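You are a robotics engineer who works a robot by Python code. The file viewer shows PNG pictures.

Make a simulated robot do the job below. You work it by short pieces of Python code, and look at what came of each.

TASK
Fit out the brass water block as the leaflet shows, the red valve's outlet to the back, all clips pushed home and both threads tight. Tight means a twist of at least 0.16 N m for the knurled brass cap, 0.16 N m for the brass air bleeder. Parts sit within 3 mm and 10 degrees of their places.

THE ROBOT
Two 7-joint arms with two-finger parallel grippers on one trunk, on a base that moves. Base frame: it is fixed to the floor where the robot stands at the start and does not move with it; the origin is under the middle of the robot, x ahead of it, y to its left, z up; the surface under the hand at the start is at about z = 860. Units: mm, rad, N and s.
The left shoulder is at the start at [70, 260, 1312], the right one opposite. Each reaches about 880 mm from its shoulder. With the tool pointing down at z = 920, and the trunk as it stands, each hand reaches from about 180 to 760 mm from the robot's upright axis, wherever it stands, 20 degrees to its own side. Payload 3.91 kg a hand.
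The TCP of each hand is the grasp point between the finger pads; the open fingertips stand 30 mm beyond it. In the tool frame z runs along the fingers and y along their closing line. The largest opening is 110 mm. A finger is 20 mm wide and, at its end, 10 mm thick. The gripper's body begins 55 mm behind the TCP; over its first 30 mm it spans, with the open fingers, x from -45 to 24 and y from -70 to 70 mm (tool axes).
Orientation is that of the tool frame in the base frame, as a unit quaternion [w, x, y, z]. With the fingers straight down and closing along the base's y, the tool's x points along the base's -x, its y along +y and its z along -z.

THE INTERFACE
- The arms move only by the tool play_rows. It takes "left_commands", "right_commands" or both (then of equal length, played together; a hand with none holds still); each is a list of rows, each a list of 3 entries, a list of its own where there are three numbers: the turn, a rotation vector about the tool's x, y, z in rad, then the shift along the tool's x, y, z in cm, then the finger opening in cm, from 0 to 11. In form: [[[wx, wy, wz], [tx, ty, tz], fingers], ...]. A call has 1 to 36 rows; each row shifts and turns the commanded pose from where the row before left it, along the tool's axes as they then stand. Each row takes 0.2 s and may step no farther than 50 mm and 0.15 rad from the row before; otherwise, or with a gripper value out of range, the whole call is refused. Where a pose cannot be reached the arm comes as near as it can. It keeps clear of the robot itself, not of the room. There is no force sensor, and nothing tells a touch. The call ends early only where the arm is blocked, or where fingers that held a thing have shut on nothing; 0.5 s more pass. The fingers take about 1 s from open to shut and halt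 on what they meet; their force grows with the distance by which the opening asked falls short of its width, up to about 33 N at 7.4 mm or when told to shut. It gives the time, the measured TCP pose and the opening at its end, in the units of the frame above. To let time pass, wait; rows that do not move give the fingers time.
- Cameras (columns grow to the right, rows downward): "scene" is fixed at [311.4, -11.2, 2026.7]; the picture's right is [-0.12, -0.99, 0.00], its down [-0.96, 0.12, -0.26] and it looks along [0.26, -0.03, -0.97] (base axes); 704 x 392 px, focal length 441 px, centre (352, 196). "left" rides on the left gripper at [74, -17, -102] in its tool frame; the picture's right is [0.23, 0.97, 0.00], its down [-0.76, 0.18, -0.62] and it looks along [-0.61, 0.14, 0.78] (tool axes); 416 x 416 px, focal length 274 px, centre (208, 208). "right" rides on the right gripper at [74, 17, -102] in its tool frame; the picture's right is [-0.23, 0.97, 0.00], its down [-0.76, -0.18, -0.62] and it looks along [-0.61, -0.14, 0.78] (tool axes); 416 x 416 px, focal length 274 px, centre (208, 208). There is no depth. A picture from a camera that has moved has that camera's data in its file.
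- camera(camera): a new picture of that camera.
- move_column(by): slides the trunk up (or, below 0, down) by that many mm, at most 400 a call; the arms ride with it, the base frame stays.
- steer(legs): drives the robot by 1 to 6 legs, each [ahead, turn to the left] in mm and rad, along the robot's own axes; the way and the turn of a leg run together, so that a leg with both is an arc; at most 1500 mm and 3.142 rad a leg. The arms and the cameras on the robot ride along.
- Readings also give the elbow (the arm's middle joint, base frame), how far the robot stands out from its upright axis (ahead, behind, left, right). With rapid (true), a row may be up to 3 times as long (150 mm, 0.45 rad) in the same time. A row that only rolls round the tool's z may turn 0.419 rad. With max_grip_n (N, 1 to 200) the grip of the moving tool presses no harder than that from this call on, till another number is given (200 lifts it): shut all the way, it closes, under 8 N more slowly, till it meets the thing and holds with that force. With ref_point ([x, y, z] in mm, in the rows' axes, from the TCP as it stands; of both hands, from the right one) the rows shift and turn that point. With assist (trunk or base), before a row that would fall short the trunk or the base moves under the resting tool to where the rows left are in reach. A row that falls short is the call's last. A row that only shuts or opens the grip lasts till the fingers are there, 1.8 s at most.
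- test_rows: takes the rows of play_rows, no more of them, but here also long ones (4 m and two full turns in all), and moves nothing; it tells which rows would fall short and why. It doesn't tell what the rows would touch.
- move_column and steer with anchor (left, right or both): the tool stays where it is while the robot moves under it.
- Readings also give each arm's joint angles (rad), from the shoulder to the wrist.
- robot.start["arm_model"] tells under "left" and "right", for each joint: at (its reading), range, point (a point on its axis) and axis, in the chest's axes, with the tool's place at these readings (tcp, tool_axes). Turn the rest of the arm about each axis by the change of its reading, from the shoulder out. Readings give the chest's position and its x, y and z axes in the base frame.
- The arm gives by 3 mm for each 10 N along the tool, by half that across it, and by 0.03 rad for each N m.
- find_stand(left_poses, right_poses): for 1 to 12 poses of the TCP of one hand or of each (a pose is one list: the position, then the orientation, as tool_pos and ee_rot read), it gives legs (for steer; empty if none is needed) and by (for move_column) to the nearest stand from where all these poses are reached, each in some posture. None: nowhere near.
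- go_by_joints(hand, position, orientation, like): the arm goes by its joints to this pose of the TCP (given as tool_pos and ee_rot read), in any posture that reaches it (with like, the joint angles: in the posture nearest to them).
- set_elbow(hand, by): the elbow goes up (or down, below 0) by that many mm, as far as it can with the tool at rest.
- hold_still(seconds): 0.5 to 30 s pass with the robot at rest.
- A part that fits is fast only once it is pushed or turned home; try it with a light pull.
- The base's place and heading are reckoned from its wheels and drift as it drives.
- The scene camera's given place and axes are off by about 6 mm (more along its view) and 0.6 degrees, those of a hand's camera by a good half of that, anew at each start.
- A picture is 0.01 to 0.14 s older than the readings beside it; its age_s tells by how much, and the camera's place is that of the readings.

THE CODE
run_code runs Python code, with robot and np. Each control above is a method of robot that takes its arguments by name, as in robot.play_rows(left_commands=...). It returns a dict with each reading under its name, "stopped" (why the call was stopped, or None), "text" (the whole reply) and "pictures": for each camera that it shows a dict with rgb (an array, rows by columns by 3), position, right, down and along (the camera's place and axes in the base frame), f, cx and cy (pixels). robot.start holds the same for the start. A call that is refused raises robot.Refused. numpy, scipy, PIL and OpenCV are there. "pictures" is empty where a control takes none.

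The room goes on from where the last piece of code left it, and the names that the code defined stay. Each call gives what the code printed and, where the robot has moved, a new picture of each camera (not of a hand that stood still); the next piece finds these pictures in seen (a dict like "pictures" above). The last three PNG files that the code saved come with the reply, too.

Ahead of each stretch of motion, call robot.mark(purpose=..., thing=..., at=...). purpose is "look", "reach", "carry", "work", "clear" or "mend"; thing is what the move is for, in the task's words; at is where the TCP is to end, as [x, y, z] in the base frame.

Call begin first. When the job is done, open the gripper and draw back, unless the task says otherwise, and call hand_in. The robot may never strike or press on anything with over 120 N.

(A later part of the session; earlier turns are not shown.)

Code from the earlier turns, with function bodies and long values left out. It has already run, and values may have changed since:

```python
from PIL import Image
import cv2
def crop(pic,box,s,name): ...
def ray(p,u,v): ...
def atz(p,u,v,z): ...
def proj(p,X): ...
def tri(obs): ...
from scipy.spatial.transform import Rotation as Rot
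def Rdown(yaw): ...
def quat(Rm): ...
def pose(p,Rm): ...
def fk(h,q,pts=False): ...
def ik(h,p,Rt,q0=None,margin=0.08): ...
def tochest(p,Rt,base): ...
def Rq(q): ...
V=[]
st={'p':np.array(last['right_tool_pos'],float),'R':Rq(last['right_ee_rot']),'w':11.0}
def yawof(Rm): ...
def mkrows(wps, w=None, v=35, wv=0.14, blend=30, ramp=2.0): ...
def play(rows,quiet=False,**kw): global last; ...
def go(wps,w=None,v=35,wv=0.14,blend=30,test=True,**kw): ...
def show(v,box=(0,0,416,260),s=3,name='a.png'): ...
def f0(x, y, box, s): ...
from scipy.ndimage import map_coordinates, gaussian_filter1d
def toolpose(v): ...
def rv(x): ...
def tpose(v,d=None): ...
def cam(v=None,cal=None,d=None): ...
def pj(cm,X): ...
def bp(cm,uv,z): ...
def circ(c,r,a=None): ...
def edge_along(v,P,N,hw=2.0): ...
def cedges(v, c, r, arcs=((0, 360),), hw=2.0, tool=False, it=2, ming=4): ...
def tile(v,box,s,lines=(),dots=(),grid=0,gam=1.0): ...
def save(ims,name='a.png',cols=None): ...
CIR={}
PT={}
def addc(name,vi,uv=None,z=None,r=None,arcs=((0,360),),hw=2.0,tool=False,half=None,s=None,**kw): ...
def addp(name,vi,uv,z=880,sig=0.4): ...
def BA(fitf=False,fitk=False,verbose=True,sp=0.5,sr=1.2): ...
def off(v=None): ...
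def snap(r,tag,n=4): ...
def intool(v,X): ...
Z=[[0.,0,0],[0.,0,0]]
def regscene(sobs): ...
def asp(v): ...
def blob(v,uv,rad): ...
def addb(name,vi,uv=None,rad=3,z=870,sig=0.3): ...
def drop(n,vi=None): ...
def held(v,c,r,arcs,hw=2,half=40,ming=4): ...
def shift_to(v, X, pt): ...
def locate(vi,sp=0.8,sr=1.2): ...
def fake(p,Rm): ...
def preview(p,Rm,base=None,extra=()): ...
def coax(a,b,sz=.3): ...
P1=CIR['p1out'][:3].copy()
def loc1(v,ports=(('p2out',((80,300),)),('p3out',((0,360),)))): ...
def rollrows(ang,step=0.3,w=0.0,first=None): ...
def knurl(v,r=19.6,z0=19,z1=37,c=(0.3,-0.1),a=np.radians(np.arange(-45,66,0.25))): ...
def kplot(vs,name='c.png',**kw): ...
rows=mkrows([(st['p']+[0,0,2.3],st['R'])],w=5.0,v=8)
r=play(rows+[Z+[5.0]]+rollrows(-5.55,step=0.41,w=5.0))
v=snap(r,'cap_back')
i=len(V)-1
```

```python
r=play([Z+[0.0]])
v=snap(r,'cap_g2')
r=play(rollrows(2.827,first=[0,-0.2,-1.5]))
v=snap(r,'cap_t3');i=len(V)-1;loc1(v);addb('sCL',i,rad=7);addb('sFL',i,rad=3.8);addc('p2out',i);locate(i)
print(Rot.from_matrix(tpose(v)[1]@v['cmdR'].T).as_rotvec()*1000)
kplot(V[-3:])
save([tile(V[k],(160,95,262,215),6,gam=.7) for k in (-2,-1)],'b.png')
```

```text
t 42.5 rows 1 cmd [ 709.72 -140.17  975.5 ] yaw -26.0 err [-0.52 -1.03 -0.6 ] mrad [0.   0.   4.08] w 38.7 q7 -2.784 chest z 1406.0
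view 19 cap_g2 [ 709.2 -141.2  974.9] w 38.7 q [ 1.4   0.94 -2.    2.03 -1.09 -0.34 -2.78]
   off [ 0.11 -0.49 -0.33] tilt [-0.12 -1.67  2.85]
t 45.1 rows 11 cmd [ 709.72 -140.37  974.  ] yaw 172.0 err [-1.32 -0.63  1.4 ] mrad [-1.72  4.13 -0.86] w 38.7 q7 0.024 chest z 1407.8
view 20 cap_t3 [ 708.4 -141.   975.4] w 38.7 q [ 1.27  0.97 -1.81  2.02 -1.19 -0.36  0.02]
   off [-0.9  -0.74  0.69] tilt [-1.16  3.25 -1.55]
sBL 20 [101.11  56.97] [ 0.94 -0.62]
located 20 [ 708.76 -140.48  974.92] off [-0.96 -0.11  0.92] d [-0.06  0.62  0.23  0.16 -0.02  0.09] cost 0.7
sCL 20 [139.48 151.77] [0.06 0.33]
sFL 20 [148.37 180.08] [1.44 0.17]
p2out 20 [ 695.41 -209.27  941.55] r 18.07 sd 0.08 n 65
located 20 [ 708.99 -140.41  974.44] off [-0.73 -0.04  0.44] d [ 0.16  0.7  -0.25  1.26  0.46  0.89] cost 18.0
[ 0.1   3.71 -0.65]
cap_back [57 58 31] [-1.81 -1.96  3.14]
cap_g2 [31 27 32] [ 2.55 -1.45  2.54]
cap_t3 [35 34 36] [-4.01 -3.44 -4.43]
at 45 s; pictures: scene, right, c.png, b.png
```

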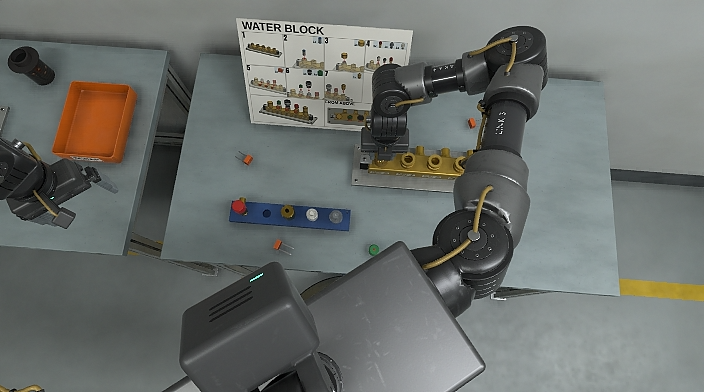

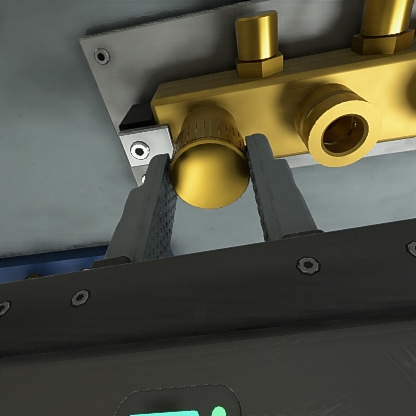

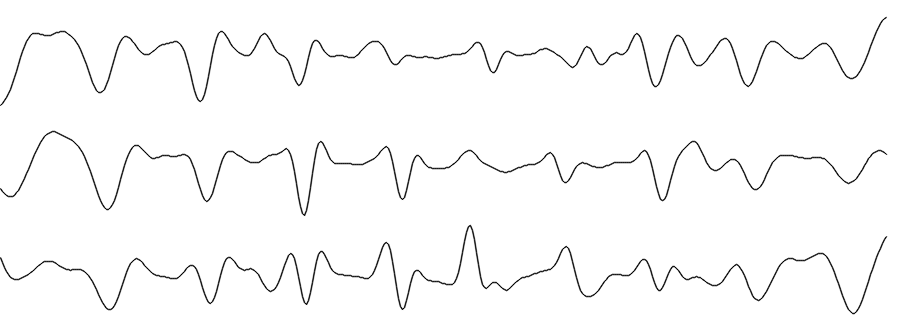

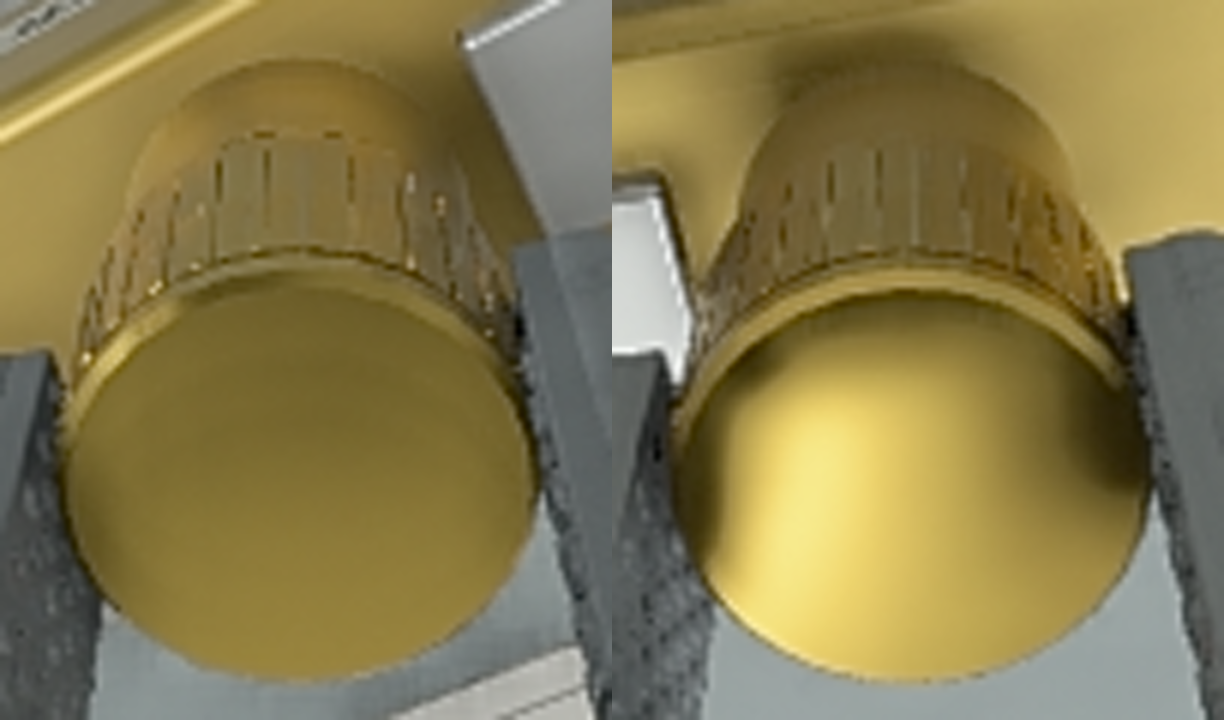

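```python
drop('sFL',20);locate(20)
r=play(rollrows(2.827,first=[0,0,-1.0]))
v=snap(r,'cap_t4');i=len(V)-1;loc1(v);addc('p2out',i);locate(i)
print(Rot.from_matrix(tpose(v)[1]@v['cmdR'].T).as_rotvec()*1000)
kplot(V[-3:])
save([tile(V[k],(160,95,262,215),6,gam=.7) for k in (-2,-1)],'b.png')
```

```text
located 20 [ 708.92 -140.41  974.33] off [-0.8  -0.04  0.33] d [ 0.1   0.7  -0.36  0.59  0.26  1.34] cost 5.9
t 47.6 rows 11 cmd [ 709.72 -140.37  973.  ] yaw 10.0 err [-0.22 -0.03  1.1 ] mrad [ 4.34 -3.63  2.84] w 38.7 q7 2.834 chest z 1408.7
view 21 cap_t4 [ 709.5 -140.4  974.1] w 38.7 q [ 1.18  0.98 -1.69  2.02 -1.25 -0.38  2.83]
   off [-0.1   0.21  0.45] tilt [ 3.32 -3.01 -0.64]
sFL 21 [317.68  53.46] [ 0.98 -0.7 ]
located 21 [ 709.98 -140.64  973.36] off [ 0.26 -0.27  0.36] d [ 0.36 -0.48 -0.09 -0.12 -0.09 -0.02] cost 0.6
p2out 21 [ 695.64 -209.06  941.55] r 17.93 sd 0.07 n 68
located 21 [ 710.2  -140.43  973.54] off [ 0.48 -0.06  0.54] d [ 0.58 -0.27  0.09 -0.86  0.12  0.99] cost 5.6
[ 2.46 -2.89  0.35]
cap_g2 [31 27 32] [ 2.55 -1.45  2.54]
cap_t3 [35 34 36] [-4.01 -3.44 -4.43]
cap_t4 [32 63 64] [ 1.88 -1.01 -1.05]
at 48 s; pictures: scene, right, c.png, b.png
```

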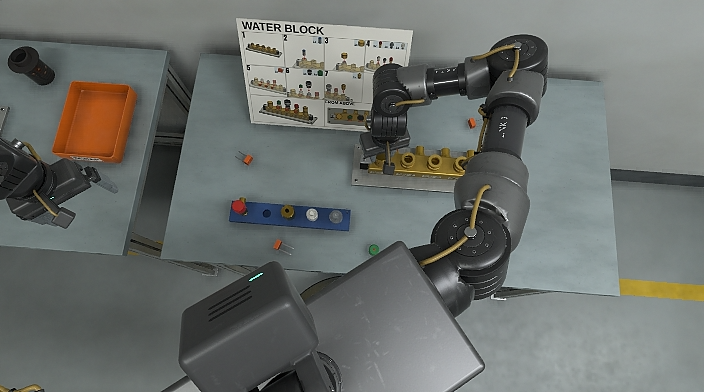

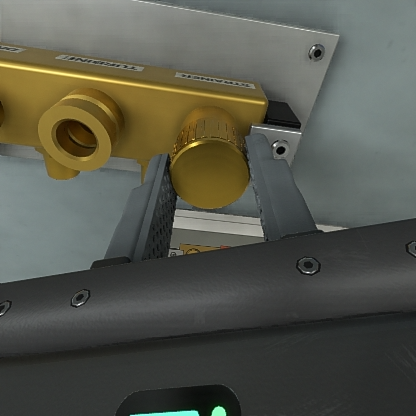

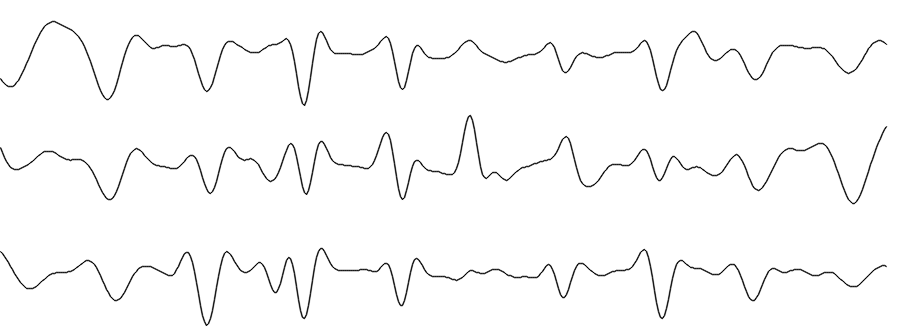

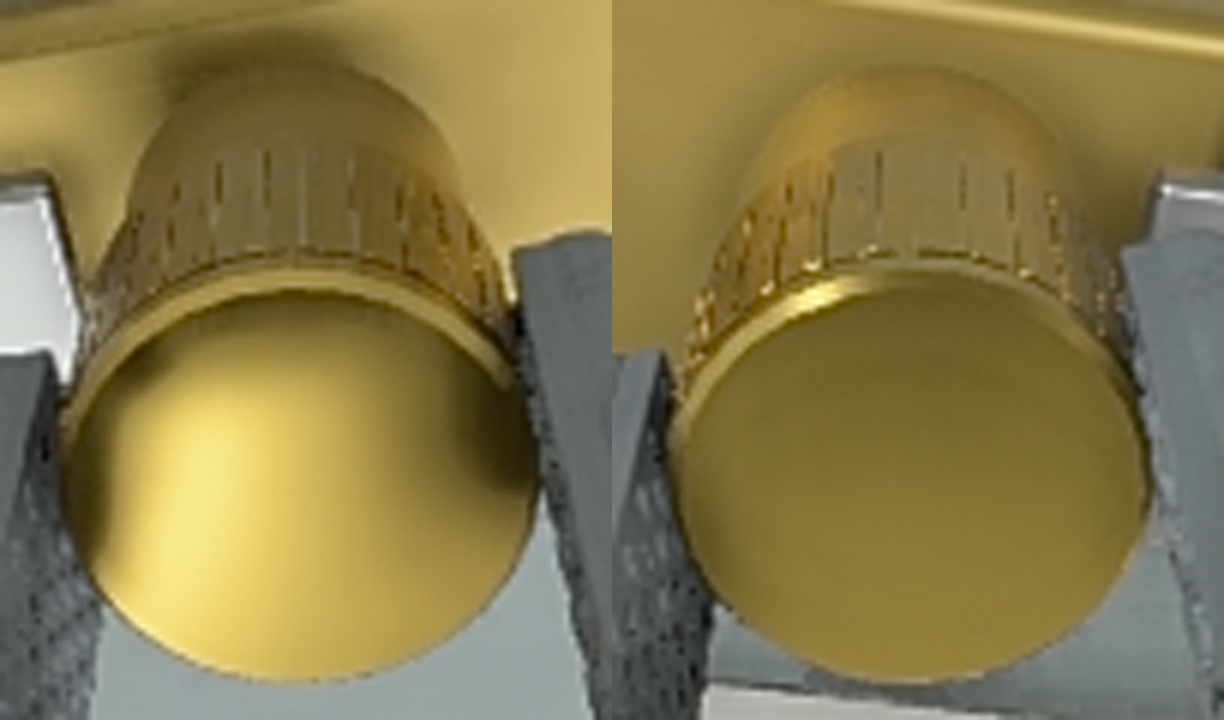

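```python
r=play([Z+[5.0]]+rollrows(-5.654,step=0.41,w=5.0)+[Z+[0.0]])
v=snap(r,'cap_g3')
r=play(rollrows(np.radians(126),first=[0,0,-0.7]))
v=snap(r,'cap_t5');i=len(V)-1;loc1(v)
print(Rot.from_matrix(tpose(v)[1]@v['cmdR'].T).as_rotvec()*1000)
kplot(V[-2:])
save([tile(V[k],(160,95,262,215),6,gam=.7) for k in (-2,-1)],'b.png')
```

```text
t 52.7 rows 18 cmd [ 709.72 -140.37  973.  ] yaw -26.0 err [-0.22  0.07 -0.2 ] mrad [-1.05  4.35 -0.26] w 38.4 q7 -2.789 chest z 1407.1
view 22 cap_g3 [ 709.5 -140.3  972.8] w 38.4 q [ 1.38  0.94 -1.99  2.02 -1.09 -0.34 -2.79]
   off [ 0.38  0.18 -0.21] tilt [-1.55  3.58  0.44]
t 54.9 rows 9 cmd [ 709.72 -140.37  972.3 ] yaw -152.0 err [-1.82  0.07  0.  ] mrad [-0.48  1.94  2.24] w 38.3 q7 -0.604 chest z 1407.4
view 23 cap_t5 [ 707.9 -140.3  972.3] w 38.3 q [ 1.31  0.96 -1.88  2.02 -1.15 -0.36 -0.6 ]
   off [-0.66 -0.58 -0.34] tilt [0.78 0.97 0.49]
sCL 23 [138.08 108.93] [ 0.17 -0.76]
sFL 23 [107.55 134.36] [ 0.28 -0.39]
located 23 [ 708.72 -140.9   972.14] off [-1.   -0.53 -0.16] d [-0.34  0.05  0.17  0.14 -0.04 -0.12] cost 0.6
[0.92 0.93 0.37]
cap_g3 [31 30 27] [ 2.5   2.17 -1.46]
cap_t5 [31 30 27] [ 3.24  2.72 -1.29]
at 55 s; pictures: scene, right, c.png, b.png
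```

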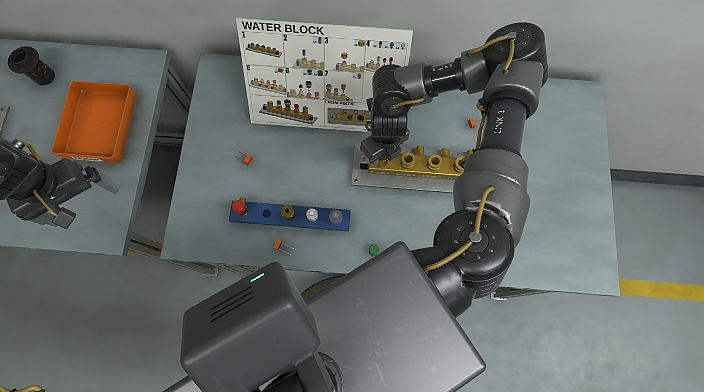

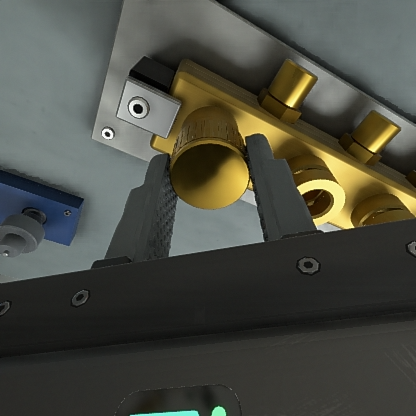

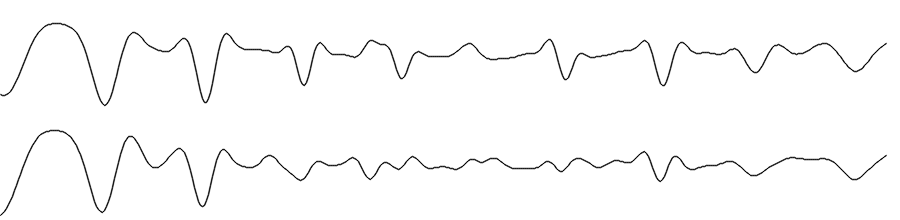

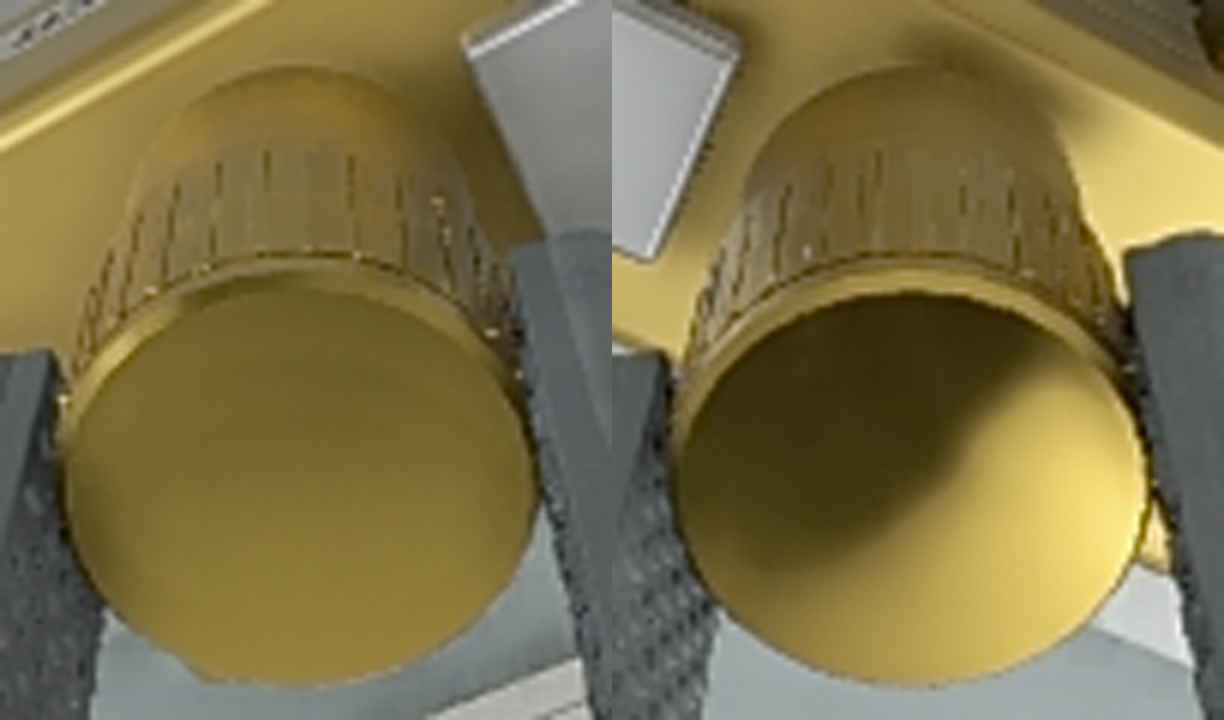

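```python
def lag(v): return (Rot.from_matrix(tpose(v)[1]@v['cmdR'].T).as_rotvec()*1000)[2]
def kshift(v0,v1,**kw):
    a,I=knurl(v0,**kw);a,J=knurl(v1,**kw);c=[np.corrcoef(I[30:-30],np.roll(J,-s)[30:-30])[0,1] for s in range(-24,25)]
    return (np.argmax(c)-24)*.25,max(c)
ref=V[22]
for k in range(2):
    r=play(rollrows(np.radians(102 if k==0 else 99),first=[0,0,-0.6]))
    v=snap(r,'cap_t6');ks=kshift(ref,v);print('lag',lag(v),'slip',ks)
    if lag(v)>9 or abs(ks[0])>1.2: break
loc1(v)
kplot(V[22:])
save([tile(V[k],(160,95,262,215),6,gam=.7) for k in (-2,-1)],'b.png')
```

```text
t 56.8 rows 8 cmd [ 709.72 -140.37  971.7 ] yaw 106.0 err [-1.02  1.57  1.4 ] mrad [ 3.19 -2.41 -2.66] w 38.3 q7 1.166 chest z 1407.4
view 24 cap_t6 [ 708.7 -138.8  973.1] w 38.3 q [ 1.21  0.97 -1.74  2.01 -1.22 -0.38  1.17]
   off [-0.59  0.05  0.81] tilt [ 1.93 -0.96 -2.21]
lag -2.210469109177888 slip (np.float64(-0.25), np.float64(0.728984008835246))
t 58.7 rows 8 cmd [ 709.72 -140.37  971.1 ] yaw 7.0 err [-0.52 -0.53  1.  ] mrad [-2.   -0.12 -8.07] w 38.3 q7 2.889 chest z 1407.3
view 25 cap_t6 [ 709.2 -140.9  972.1] w 38.3 q [ 1.16  0.97 -1.66  2.01 -1.27 -0.39  2.89]
   off [0.17 0.25 0.54] tilt [-1.35 -2.74 -6.35]
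lag -6.347541121714177 slip (np.float64(0.0), np.float64(0.6551094701049095))
sFL 25 [317.13  47.16] [0.97 0.05]
located 25 [ 709.84 -140.63  971.47] off [ 0.12 -0.26  0.37] d [-0.05 -0.51 -0.17 -0.13 -0.    0.05] cost 0.5
cap_g3 [31 30 27] [ 2.5   2.17 -1.46]
cap_t5 [31 30 27] [ 3.24  2.72 -1.29]
cap_t6 [31 27 26] [ 3.08 -1.96 -1.7 ]
cap_t6 [58 57 31] [-2.65 -2.45  2.26]
at 59 s; pictures: scene, right, c.png, b.png
```

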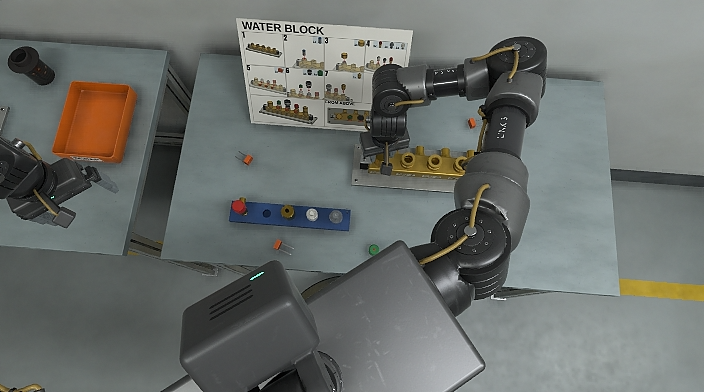

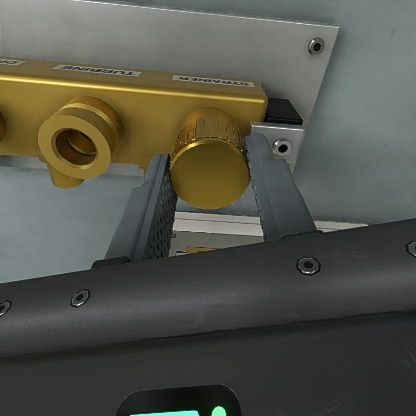

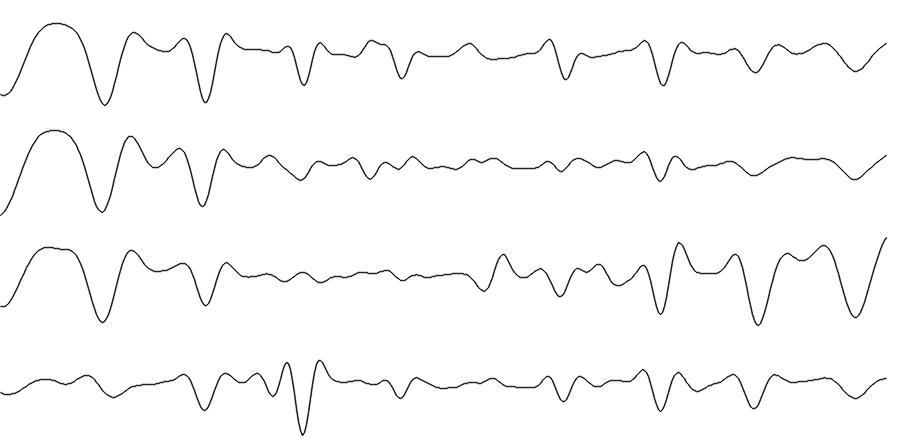

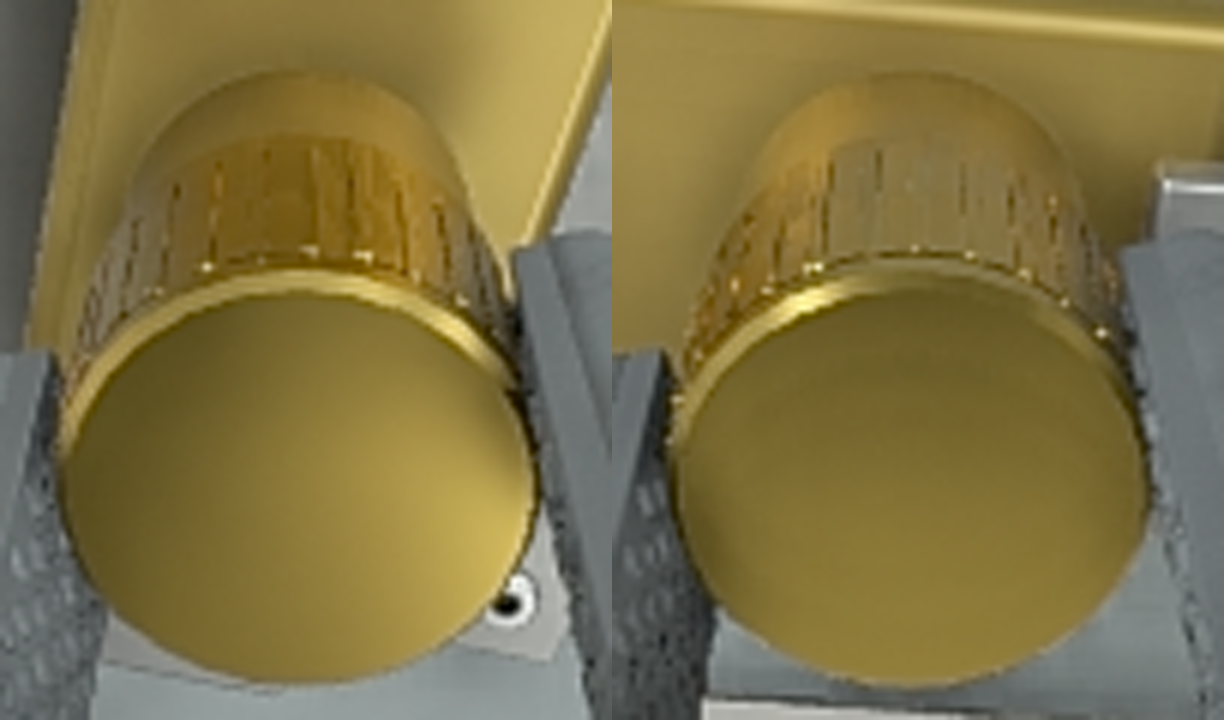

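```python
r=play([Z+[5.0]]+rollrows(-np.radians(324),step=0.41,w=5.0)+[Z+[0.0]])
ref=snap(r,'cap_g4');n0=len(V)-1
for a in (102,54,42):
    r=play(rollrows(np.radians(a),step=0.25,first=[0,0,-0.3]))
    v=snap(r,'cap_t7');ks=kshift(ref,v);print('lag',lag(v),'slip',ks)
    if lag(v)>12 or abs(ks[0])>0.9: break
loc1(v)
kplot(V[n0:])
save([tile(V[k],(160,95,262,215),6,gam=.7) for k in (n0,-1)],'b.png')
```

```text
t 63.8 rows 18 cmd [ 709.72 -140.37  971.1 ] yaw -29.0 err [-0.22 -0.83  0.8 ] mrad [-0.5  -1.94  2.6 ] w 37.9 q7 -2.742 chest z 1407.7
view 26 cap_g4 [ 709.5 -141.2  971.9] w 37.9 q [ 1.38  0.94 -2.01  2.02 -1.07 -0.35 -2.74]
   off [ 0.54 -0.4   0.34] tilt [ 1.62 -1.73  1.92]
t 66.0 rows 9 cmd [ 709.72 -140.37  970.8 ] yaw -131.0 err [-1.72 -0.63  0.6 ] mrad [-2.65  0.99  4.99] w 37.9 q7 -0.972 chest z 1406.8
view 27 cap_t7 [ 708.  -141.   971.4] w 37.9 q [ 1.32  0.95 -1.9   2.02 -1.14 -0.36 -0.97]
   off [-0.47 -0.51  0.43] tilt [-1.27  1.7   4.7 ]
lag 4.699305719341574 slip (np.float64(-1.25), np.float64(0.473849703926103))
sCL 27 [152.54  85.45] [0.07 0.27]
sFL 27 [96.95 95.44] [0.06 0.2 ]
located 27 [ 709.33 -140.79  971.19] off [-0.38 -0.42  0.39] d [ 0.08  0.09 -0.04  0.   -0.01 -0.  ] cost 0.0
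cap_g4 [30 31 57] [ 2.63  2.77 -2.17]
cap_t7 [35 27 36] [-2.2  -0.33 -1.85]
at 66 s; pictures: scene, right, c.png, b.png
```

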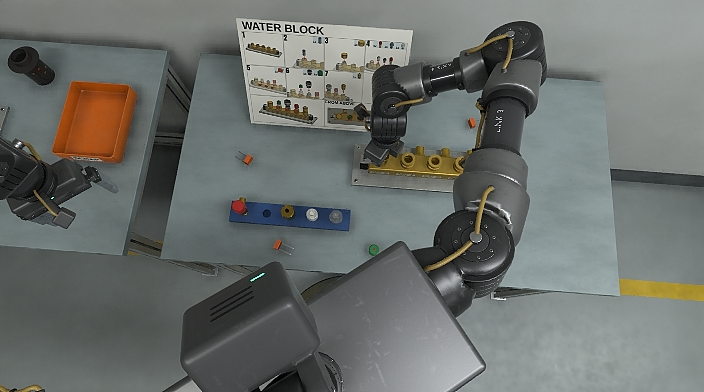

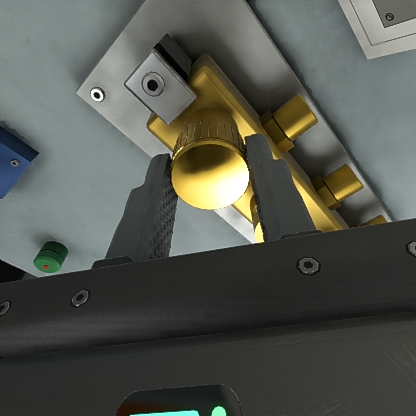

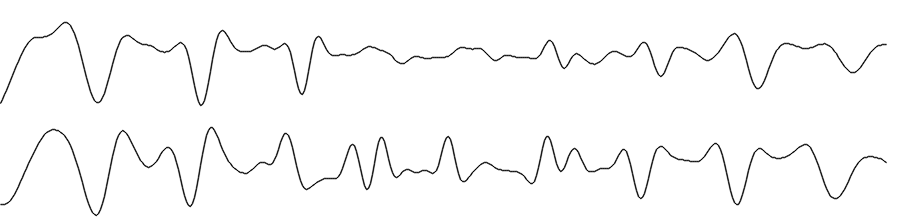

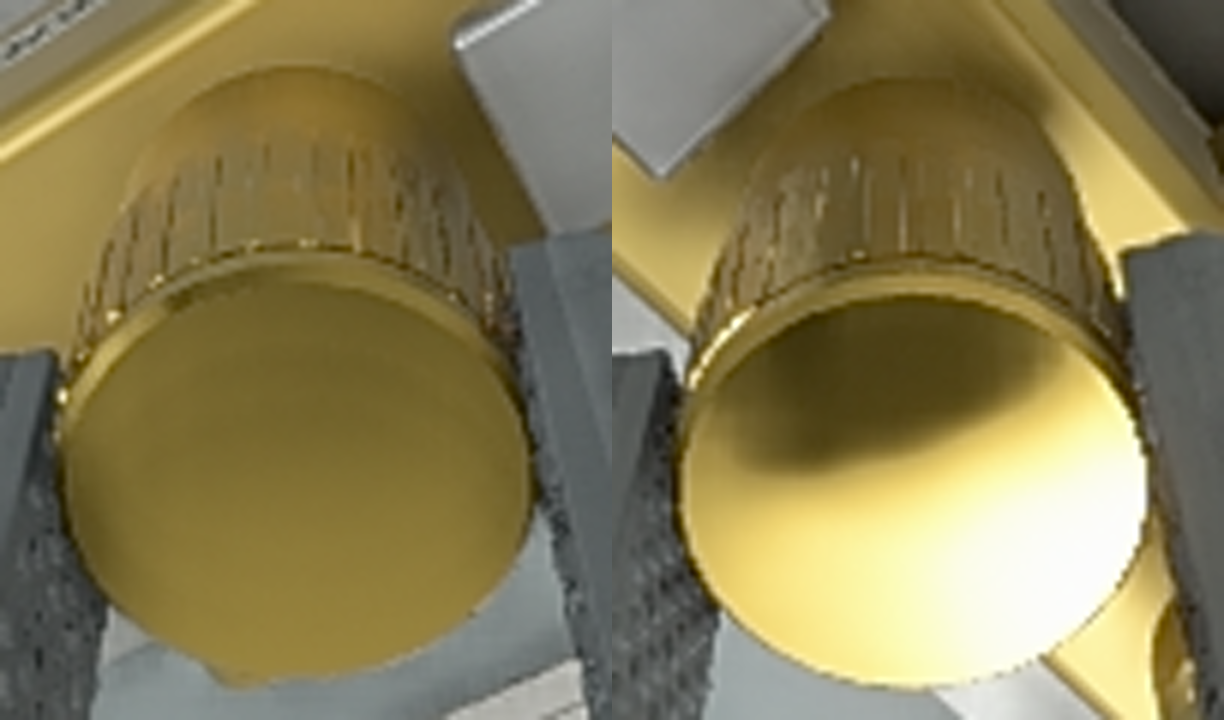

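```python
r=play([Z+[0.0]]+rollrows(np.radians(18),step=0.12),max_grip_n=26)
v=snap(r,'cap_snug1');loc1(v);print('lag',lag(v),'slip',kshift(V[-2],v))
r=play(rollrows(np.radians(4),step=0.16))
v=snap(r,'cap_snug2');loc1(v);print('lag',lag(v),'slip',kshift(V[-2],v))
kplot(V[-3:])
save([tile(V[k],(160,95,262,215),5,gam=.7) for k in (-3,-2,-1)],'b.png')
```

```text
t 67.4 rows 5 cmd [ 709.72 -140.37  970.8 ] yaw -149.0 err [-0.22  0.57 -0.5 ] mrad [-0.53  1.93 18.29] w 37.9 q7 -0.677 chest z 1406.7
view 28 cap_snug1 [ 709.5 -139.8  970.3] w 37.9 q [ 1.3   0.96 -1.87  2.01 -1.15 -0.36 -0.68]
   off [ 0.45  0.34 -0.43] tilt [-0.84  1.79 16.55]
sCL 28 [141.03 108.87] [0.64 0.67]
sFL 28 [105.45 130.92] [0.69 0.48]
located 28 [ 710.43 -139.62  970.43] off [ 0.71  0.75 -0.37] d [ 0.26  0.41  0.06  0.18 -0.02 -0.13] cost 0.6
lag 16.42430206628593 slip (np.float64(-1.25), np.float64(0.2843135094370326))
t 67.9 rows 1 cmd [ 709.72 -140.37  970.8 ] yaw -153.0 err [ 0.08  0.57 -0.5 ] mrad [ 0.    0.   13.38] w 38.4 q7 -0.604 chest z 1407.6
view 29 cap_snug2 [ 709.8 -139.8  970.3] w 38.4 q [ 1.29  0.96 -1.86  2.01 -1.16 -0.36 -0.6 ]
   off [ 0.96 -0.31 -0.23] tilt [-0.25  0.34 13.29]
sCL 29 [139.27 114.5 ] [1.9  0.55]
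sFL 29 [108.62 138.44] [1.55 0.34]
located 29 [ 710.79 -139.68  970.76] off [ 1.07  0.69 -0.04] d [ 0.11  1.    0.19  0.22  0.02 -0.08] cost 1.7
lag 13.208795874876918 slip (np.float64(-3.25), np.float64(0.6600403094200984))
cap_t7 [35 27 36] [-2.2  -0.33 -1.85]
cap_snug1 [37 42 38] [-0.57  3.32 -0.21]
cap_snug2 [38 33 37] [ 2.06 -0.72  2.16]
at 68 s; pictures: scene, right, c.png, b.png
```

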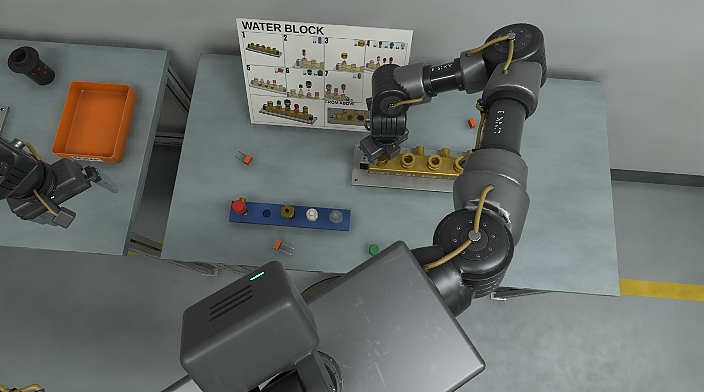

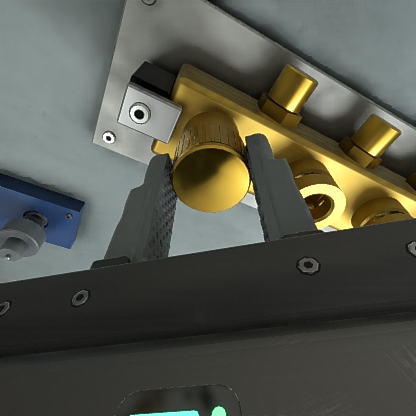

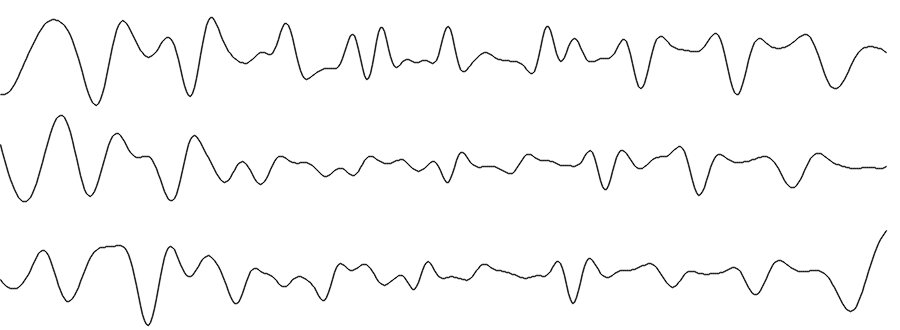

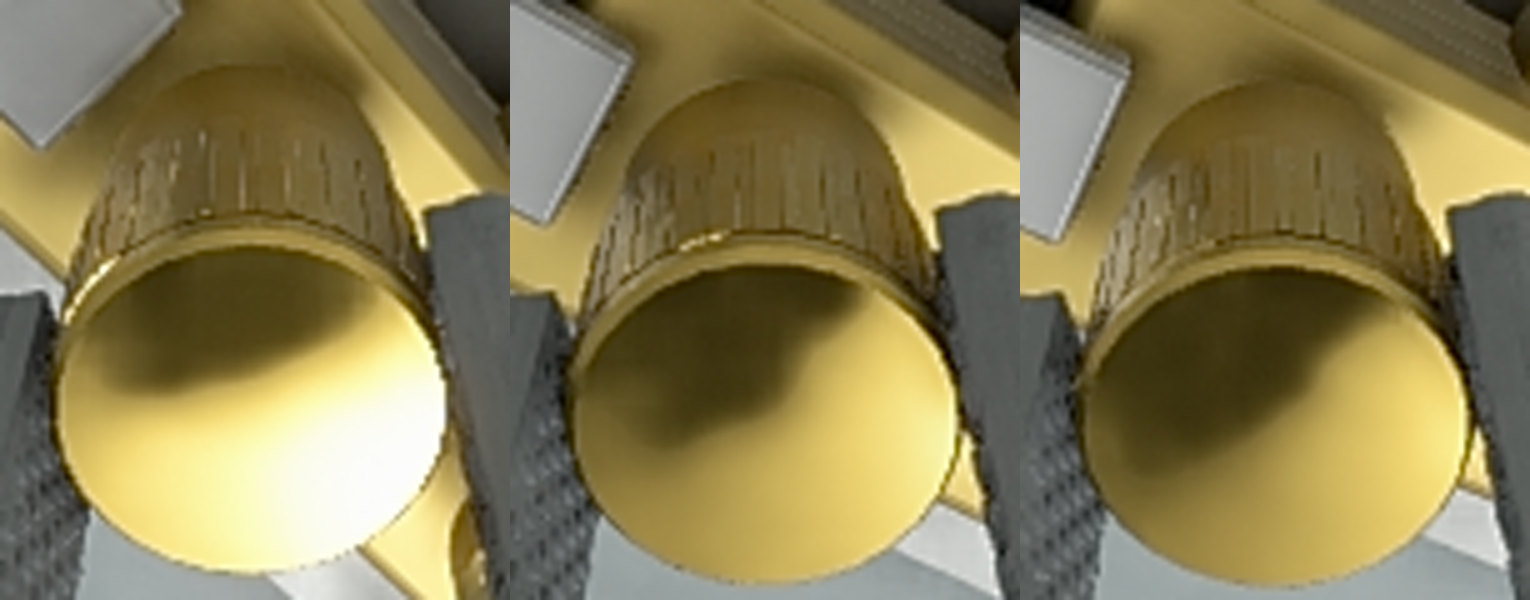

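```python
robot.mark(purpose="clear",thing="knurled brass cap",at=[709.7,-140.4,1010])
r=play([Z+[5.0]])
v=snap(r,'cap_rel');loc1(v);print('lag after release',lag(v))
W=CIR['white'].copy()
robot.mark(purpose="reach",thing="white cartridge",at=[float(W[0]),float(W[1]),926.])
r=go([(st['p']+[0,0,45],st['R']),([W[0],W[1],1005],Rdown(np.radians(-148))),([W[0],W[1],975],Rdown(np.radians(-148)))],w=4.6,blend=25,v=38)
v=snap(r,'overwhite');show(v)
save(tile(v,(150,80,270,180),9,[pj(cam(v),circ(W[:3],W[3]))],grid=10,gam=.8),'b.png')
```

```text
t 68.6 rows 1 cmd [ 709.72 -140.37  970.8 ] yaw -153.0 err [-0.22  0.87  0.2 ] mrad [0.   0.   1.25] w 50.4 q7 -0.588 chest z 1407.6
view 30 cap_rel [ 709.5 -139.5  971. ] w 50.4 q [ 1.29  0.96 -1.86  2.01 -1.16 -0.36 -0.59]
   off [-0.04  0.7   0.31] tilt [-0.62  1.14 -0.72]
sCL 30 [139.17 113.83] [-0.08  0.59]
sFL 30 [109.21 138.64] [-0.04  0.5 ]
located 30 [ 709.96 -139.65  970.96] off [0.24 0.71 0.16] d [ 0.28  0.02 -0.15 -0.01 -0.1  -0.07] cost 0.2
lag after release -0.7839031645661593
t 71.3 rows 11 cmd [585.28  54.67 975.  ] yaw -148.0 err [ 1.02 -1.57 -0.4 ] mrad [-0.   -0.   -1.08] w 46.2 q7 0.082 chest z 1407.8
view 31 overwhite [586.3  53.1 974.6] w 46.2 q [ 1.4   0.27 -2.04  2.06 -1.19 -0.38  0.08]
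   off [ 1.92 -1.99  0.19] tilt [-1.05  1.44 -2.03]
at 71 s; pictures: scene, right, a.png, b.png
```

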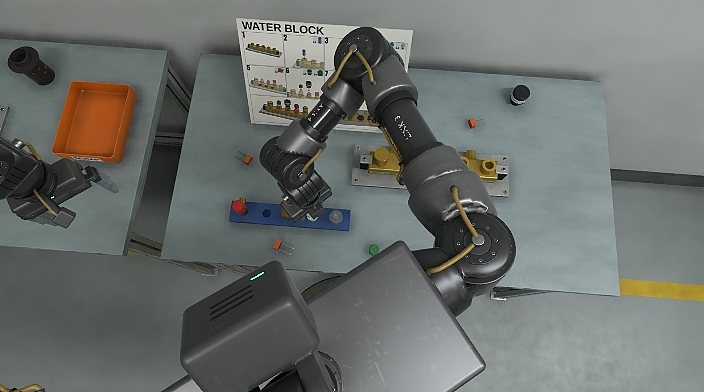

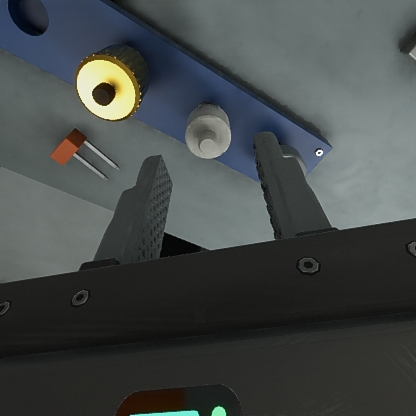

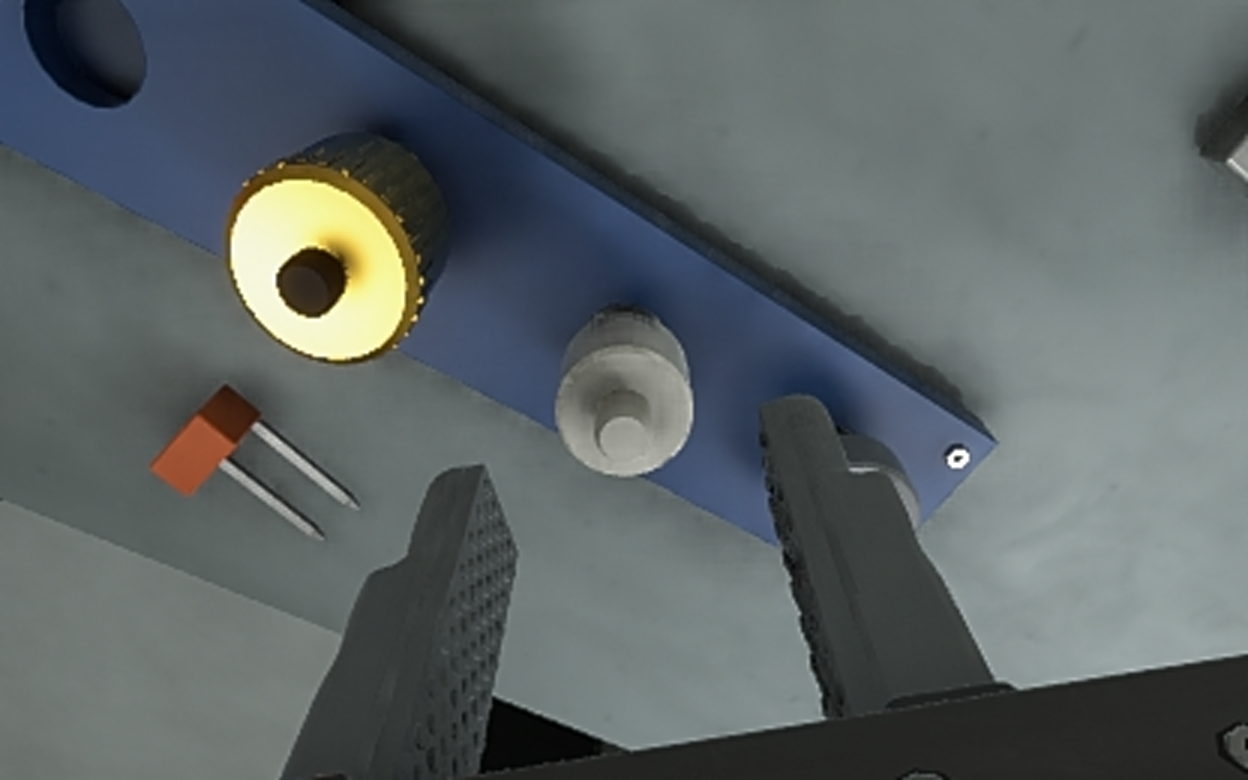

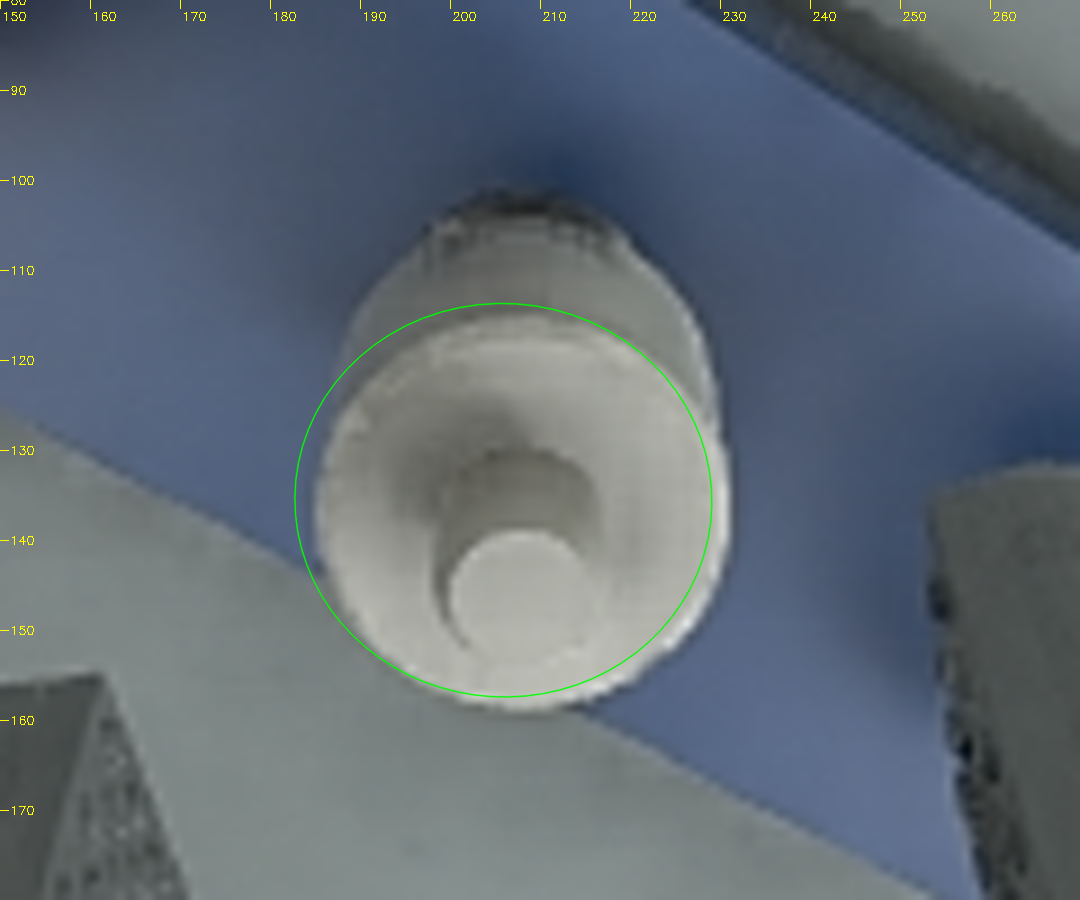

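```python
T=[addc('white',31,(208.1,137.3),arcs=((-10,190),))]
addp('whitetop',31,(208.2,146.4));addp('bleedtop',31,(103,96.3),sig=.7);addp('rackBR',31,(333,147.3))
addb('sRK',31,(319.4,153),2.2,876);addb('sRK',27,(14.5,162.8),2.2);addb('sRK',23,(66.8,213),2.2);addb('sRK',0,f0(1146,537,(30,270),5),2)
BA(True,False,False,sp=0.6)
print(CIR['white'],PT['whitetop'],PT['bleedtop'],PT['greytop'],PT['rackBR'],V[31]['d'],intool(V[31],CIR['white'][:3]))
W=CIR['white'].copy();Gy=PT['greytop']
def rings(v,c,rz): return [pj(cam(v),circ([c[0],c[1],z],r_)) for r_,z in rz]
def around(v,X,half,s,lines=(),dots=(),gam=.7,grid=0):
    m=np.round(pj(cam(v),X));return tile(v,(m[0]-half,m[1]-half,m[0]+half,m[1]+half),s,lines,dots,grid,gam)
save([around(V[k],[W[0],W[1],900],35,6,rings(V[k],W,[(15,892),(15,896)]) if j else ()) for j in (0,1) for k in (1,16,31)],'a.png',3)
save([around(V[k],[Gy[0],Gy[1],895],35,6,rings(V[k],Gy,[(17,892),(17,896),(17,908)]) if j else ()) for j in (0,1) for k in (1,23,29)],'b.png',3)
save(tile(V[31],(40,120,130,190),11,grid=10,gam=.7),'c.png')
```

```text
white 31 [584.9   53.05 911.98] r 14.52 sd 0.13 n 37
sRK 31 [319.19 152.9 ] [-0.21 -0.1 ]
sRK 27 [ 14.14 163.53] [-0.36  0.73]
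sRK 23 [ 66.84 213.99] [0.04 0.99]
sRK 0 [156.72  39.03] [-0.08  0.43]
cost 227.4 n 2205 dt [-3.84 -1.45  1.73] [0.36 0.18 1.06] dr [3.22 0.88 0.2 ] [0.77 1.29 1.13] k -0.0000 f 275.64 [0.01 0.67] fp [ 9.46  0.77 29.85]
   big: {('p', 'cC', 0): 1.2}
[585.24  54.35 912.22  14.5 ] [585.28  54.52 923.86] [597.09 115.05 930.47] [573.11  -5.96 922.82] [593.87 -46.46 875.18] [ 0.27  1.18 -0.03  0.31 -0.12  0.24] [-1.54 -1.58 62.94]
at 71 s; pictures: a.png, b.png, c.png
```

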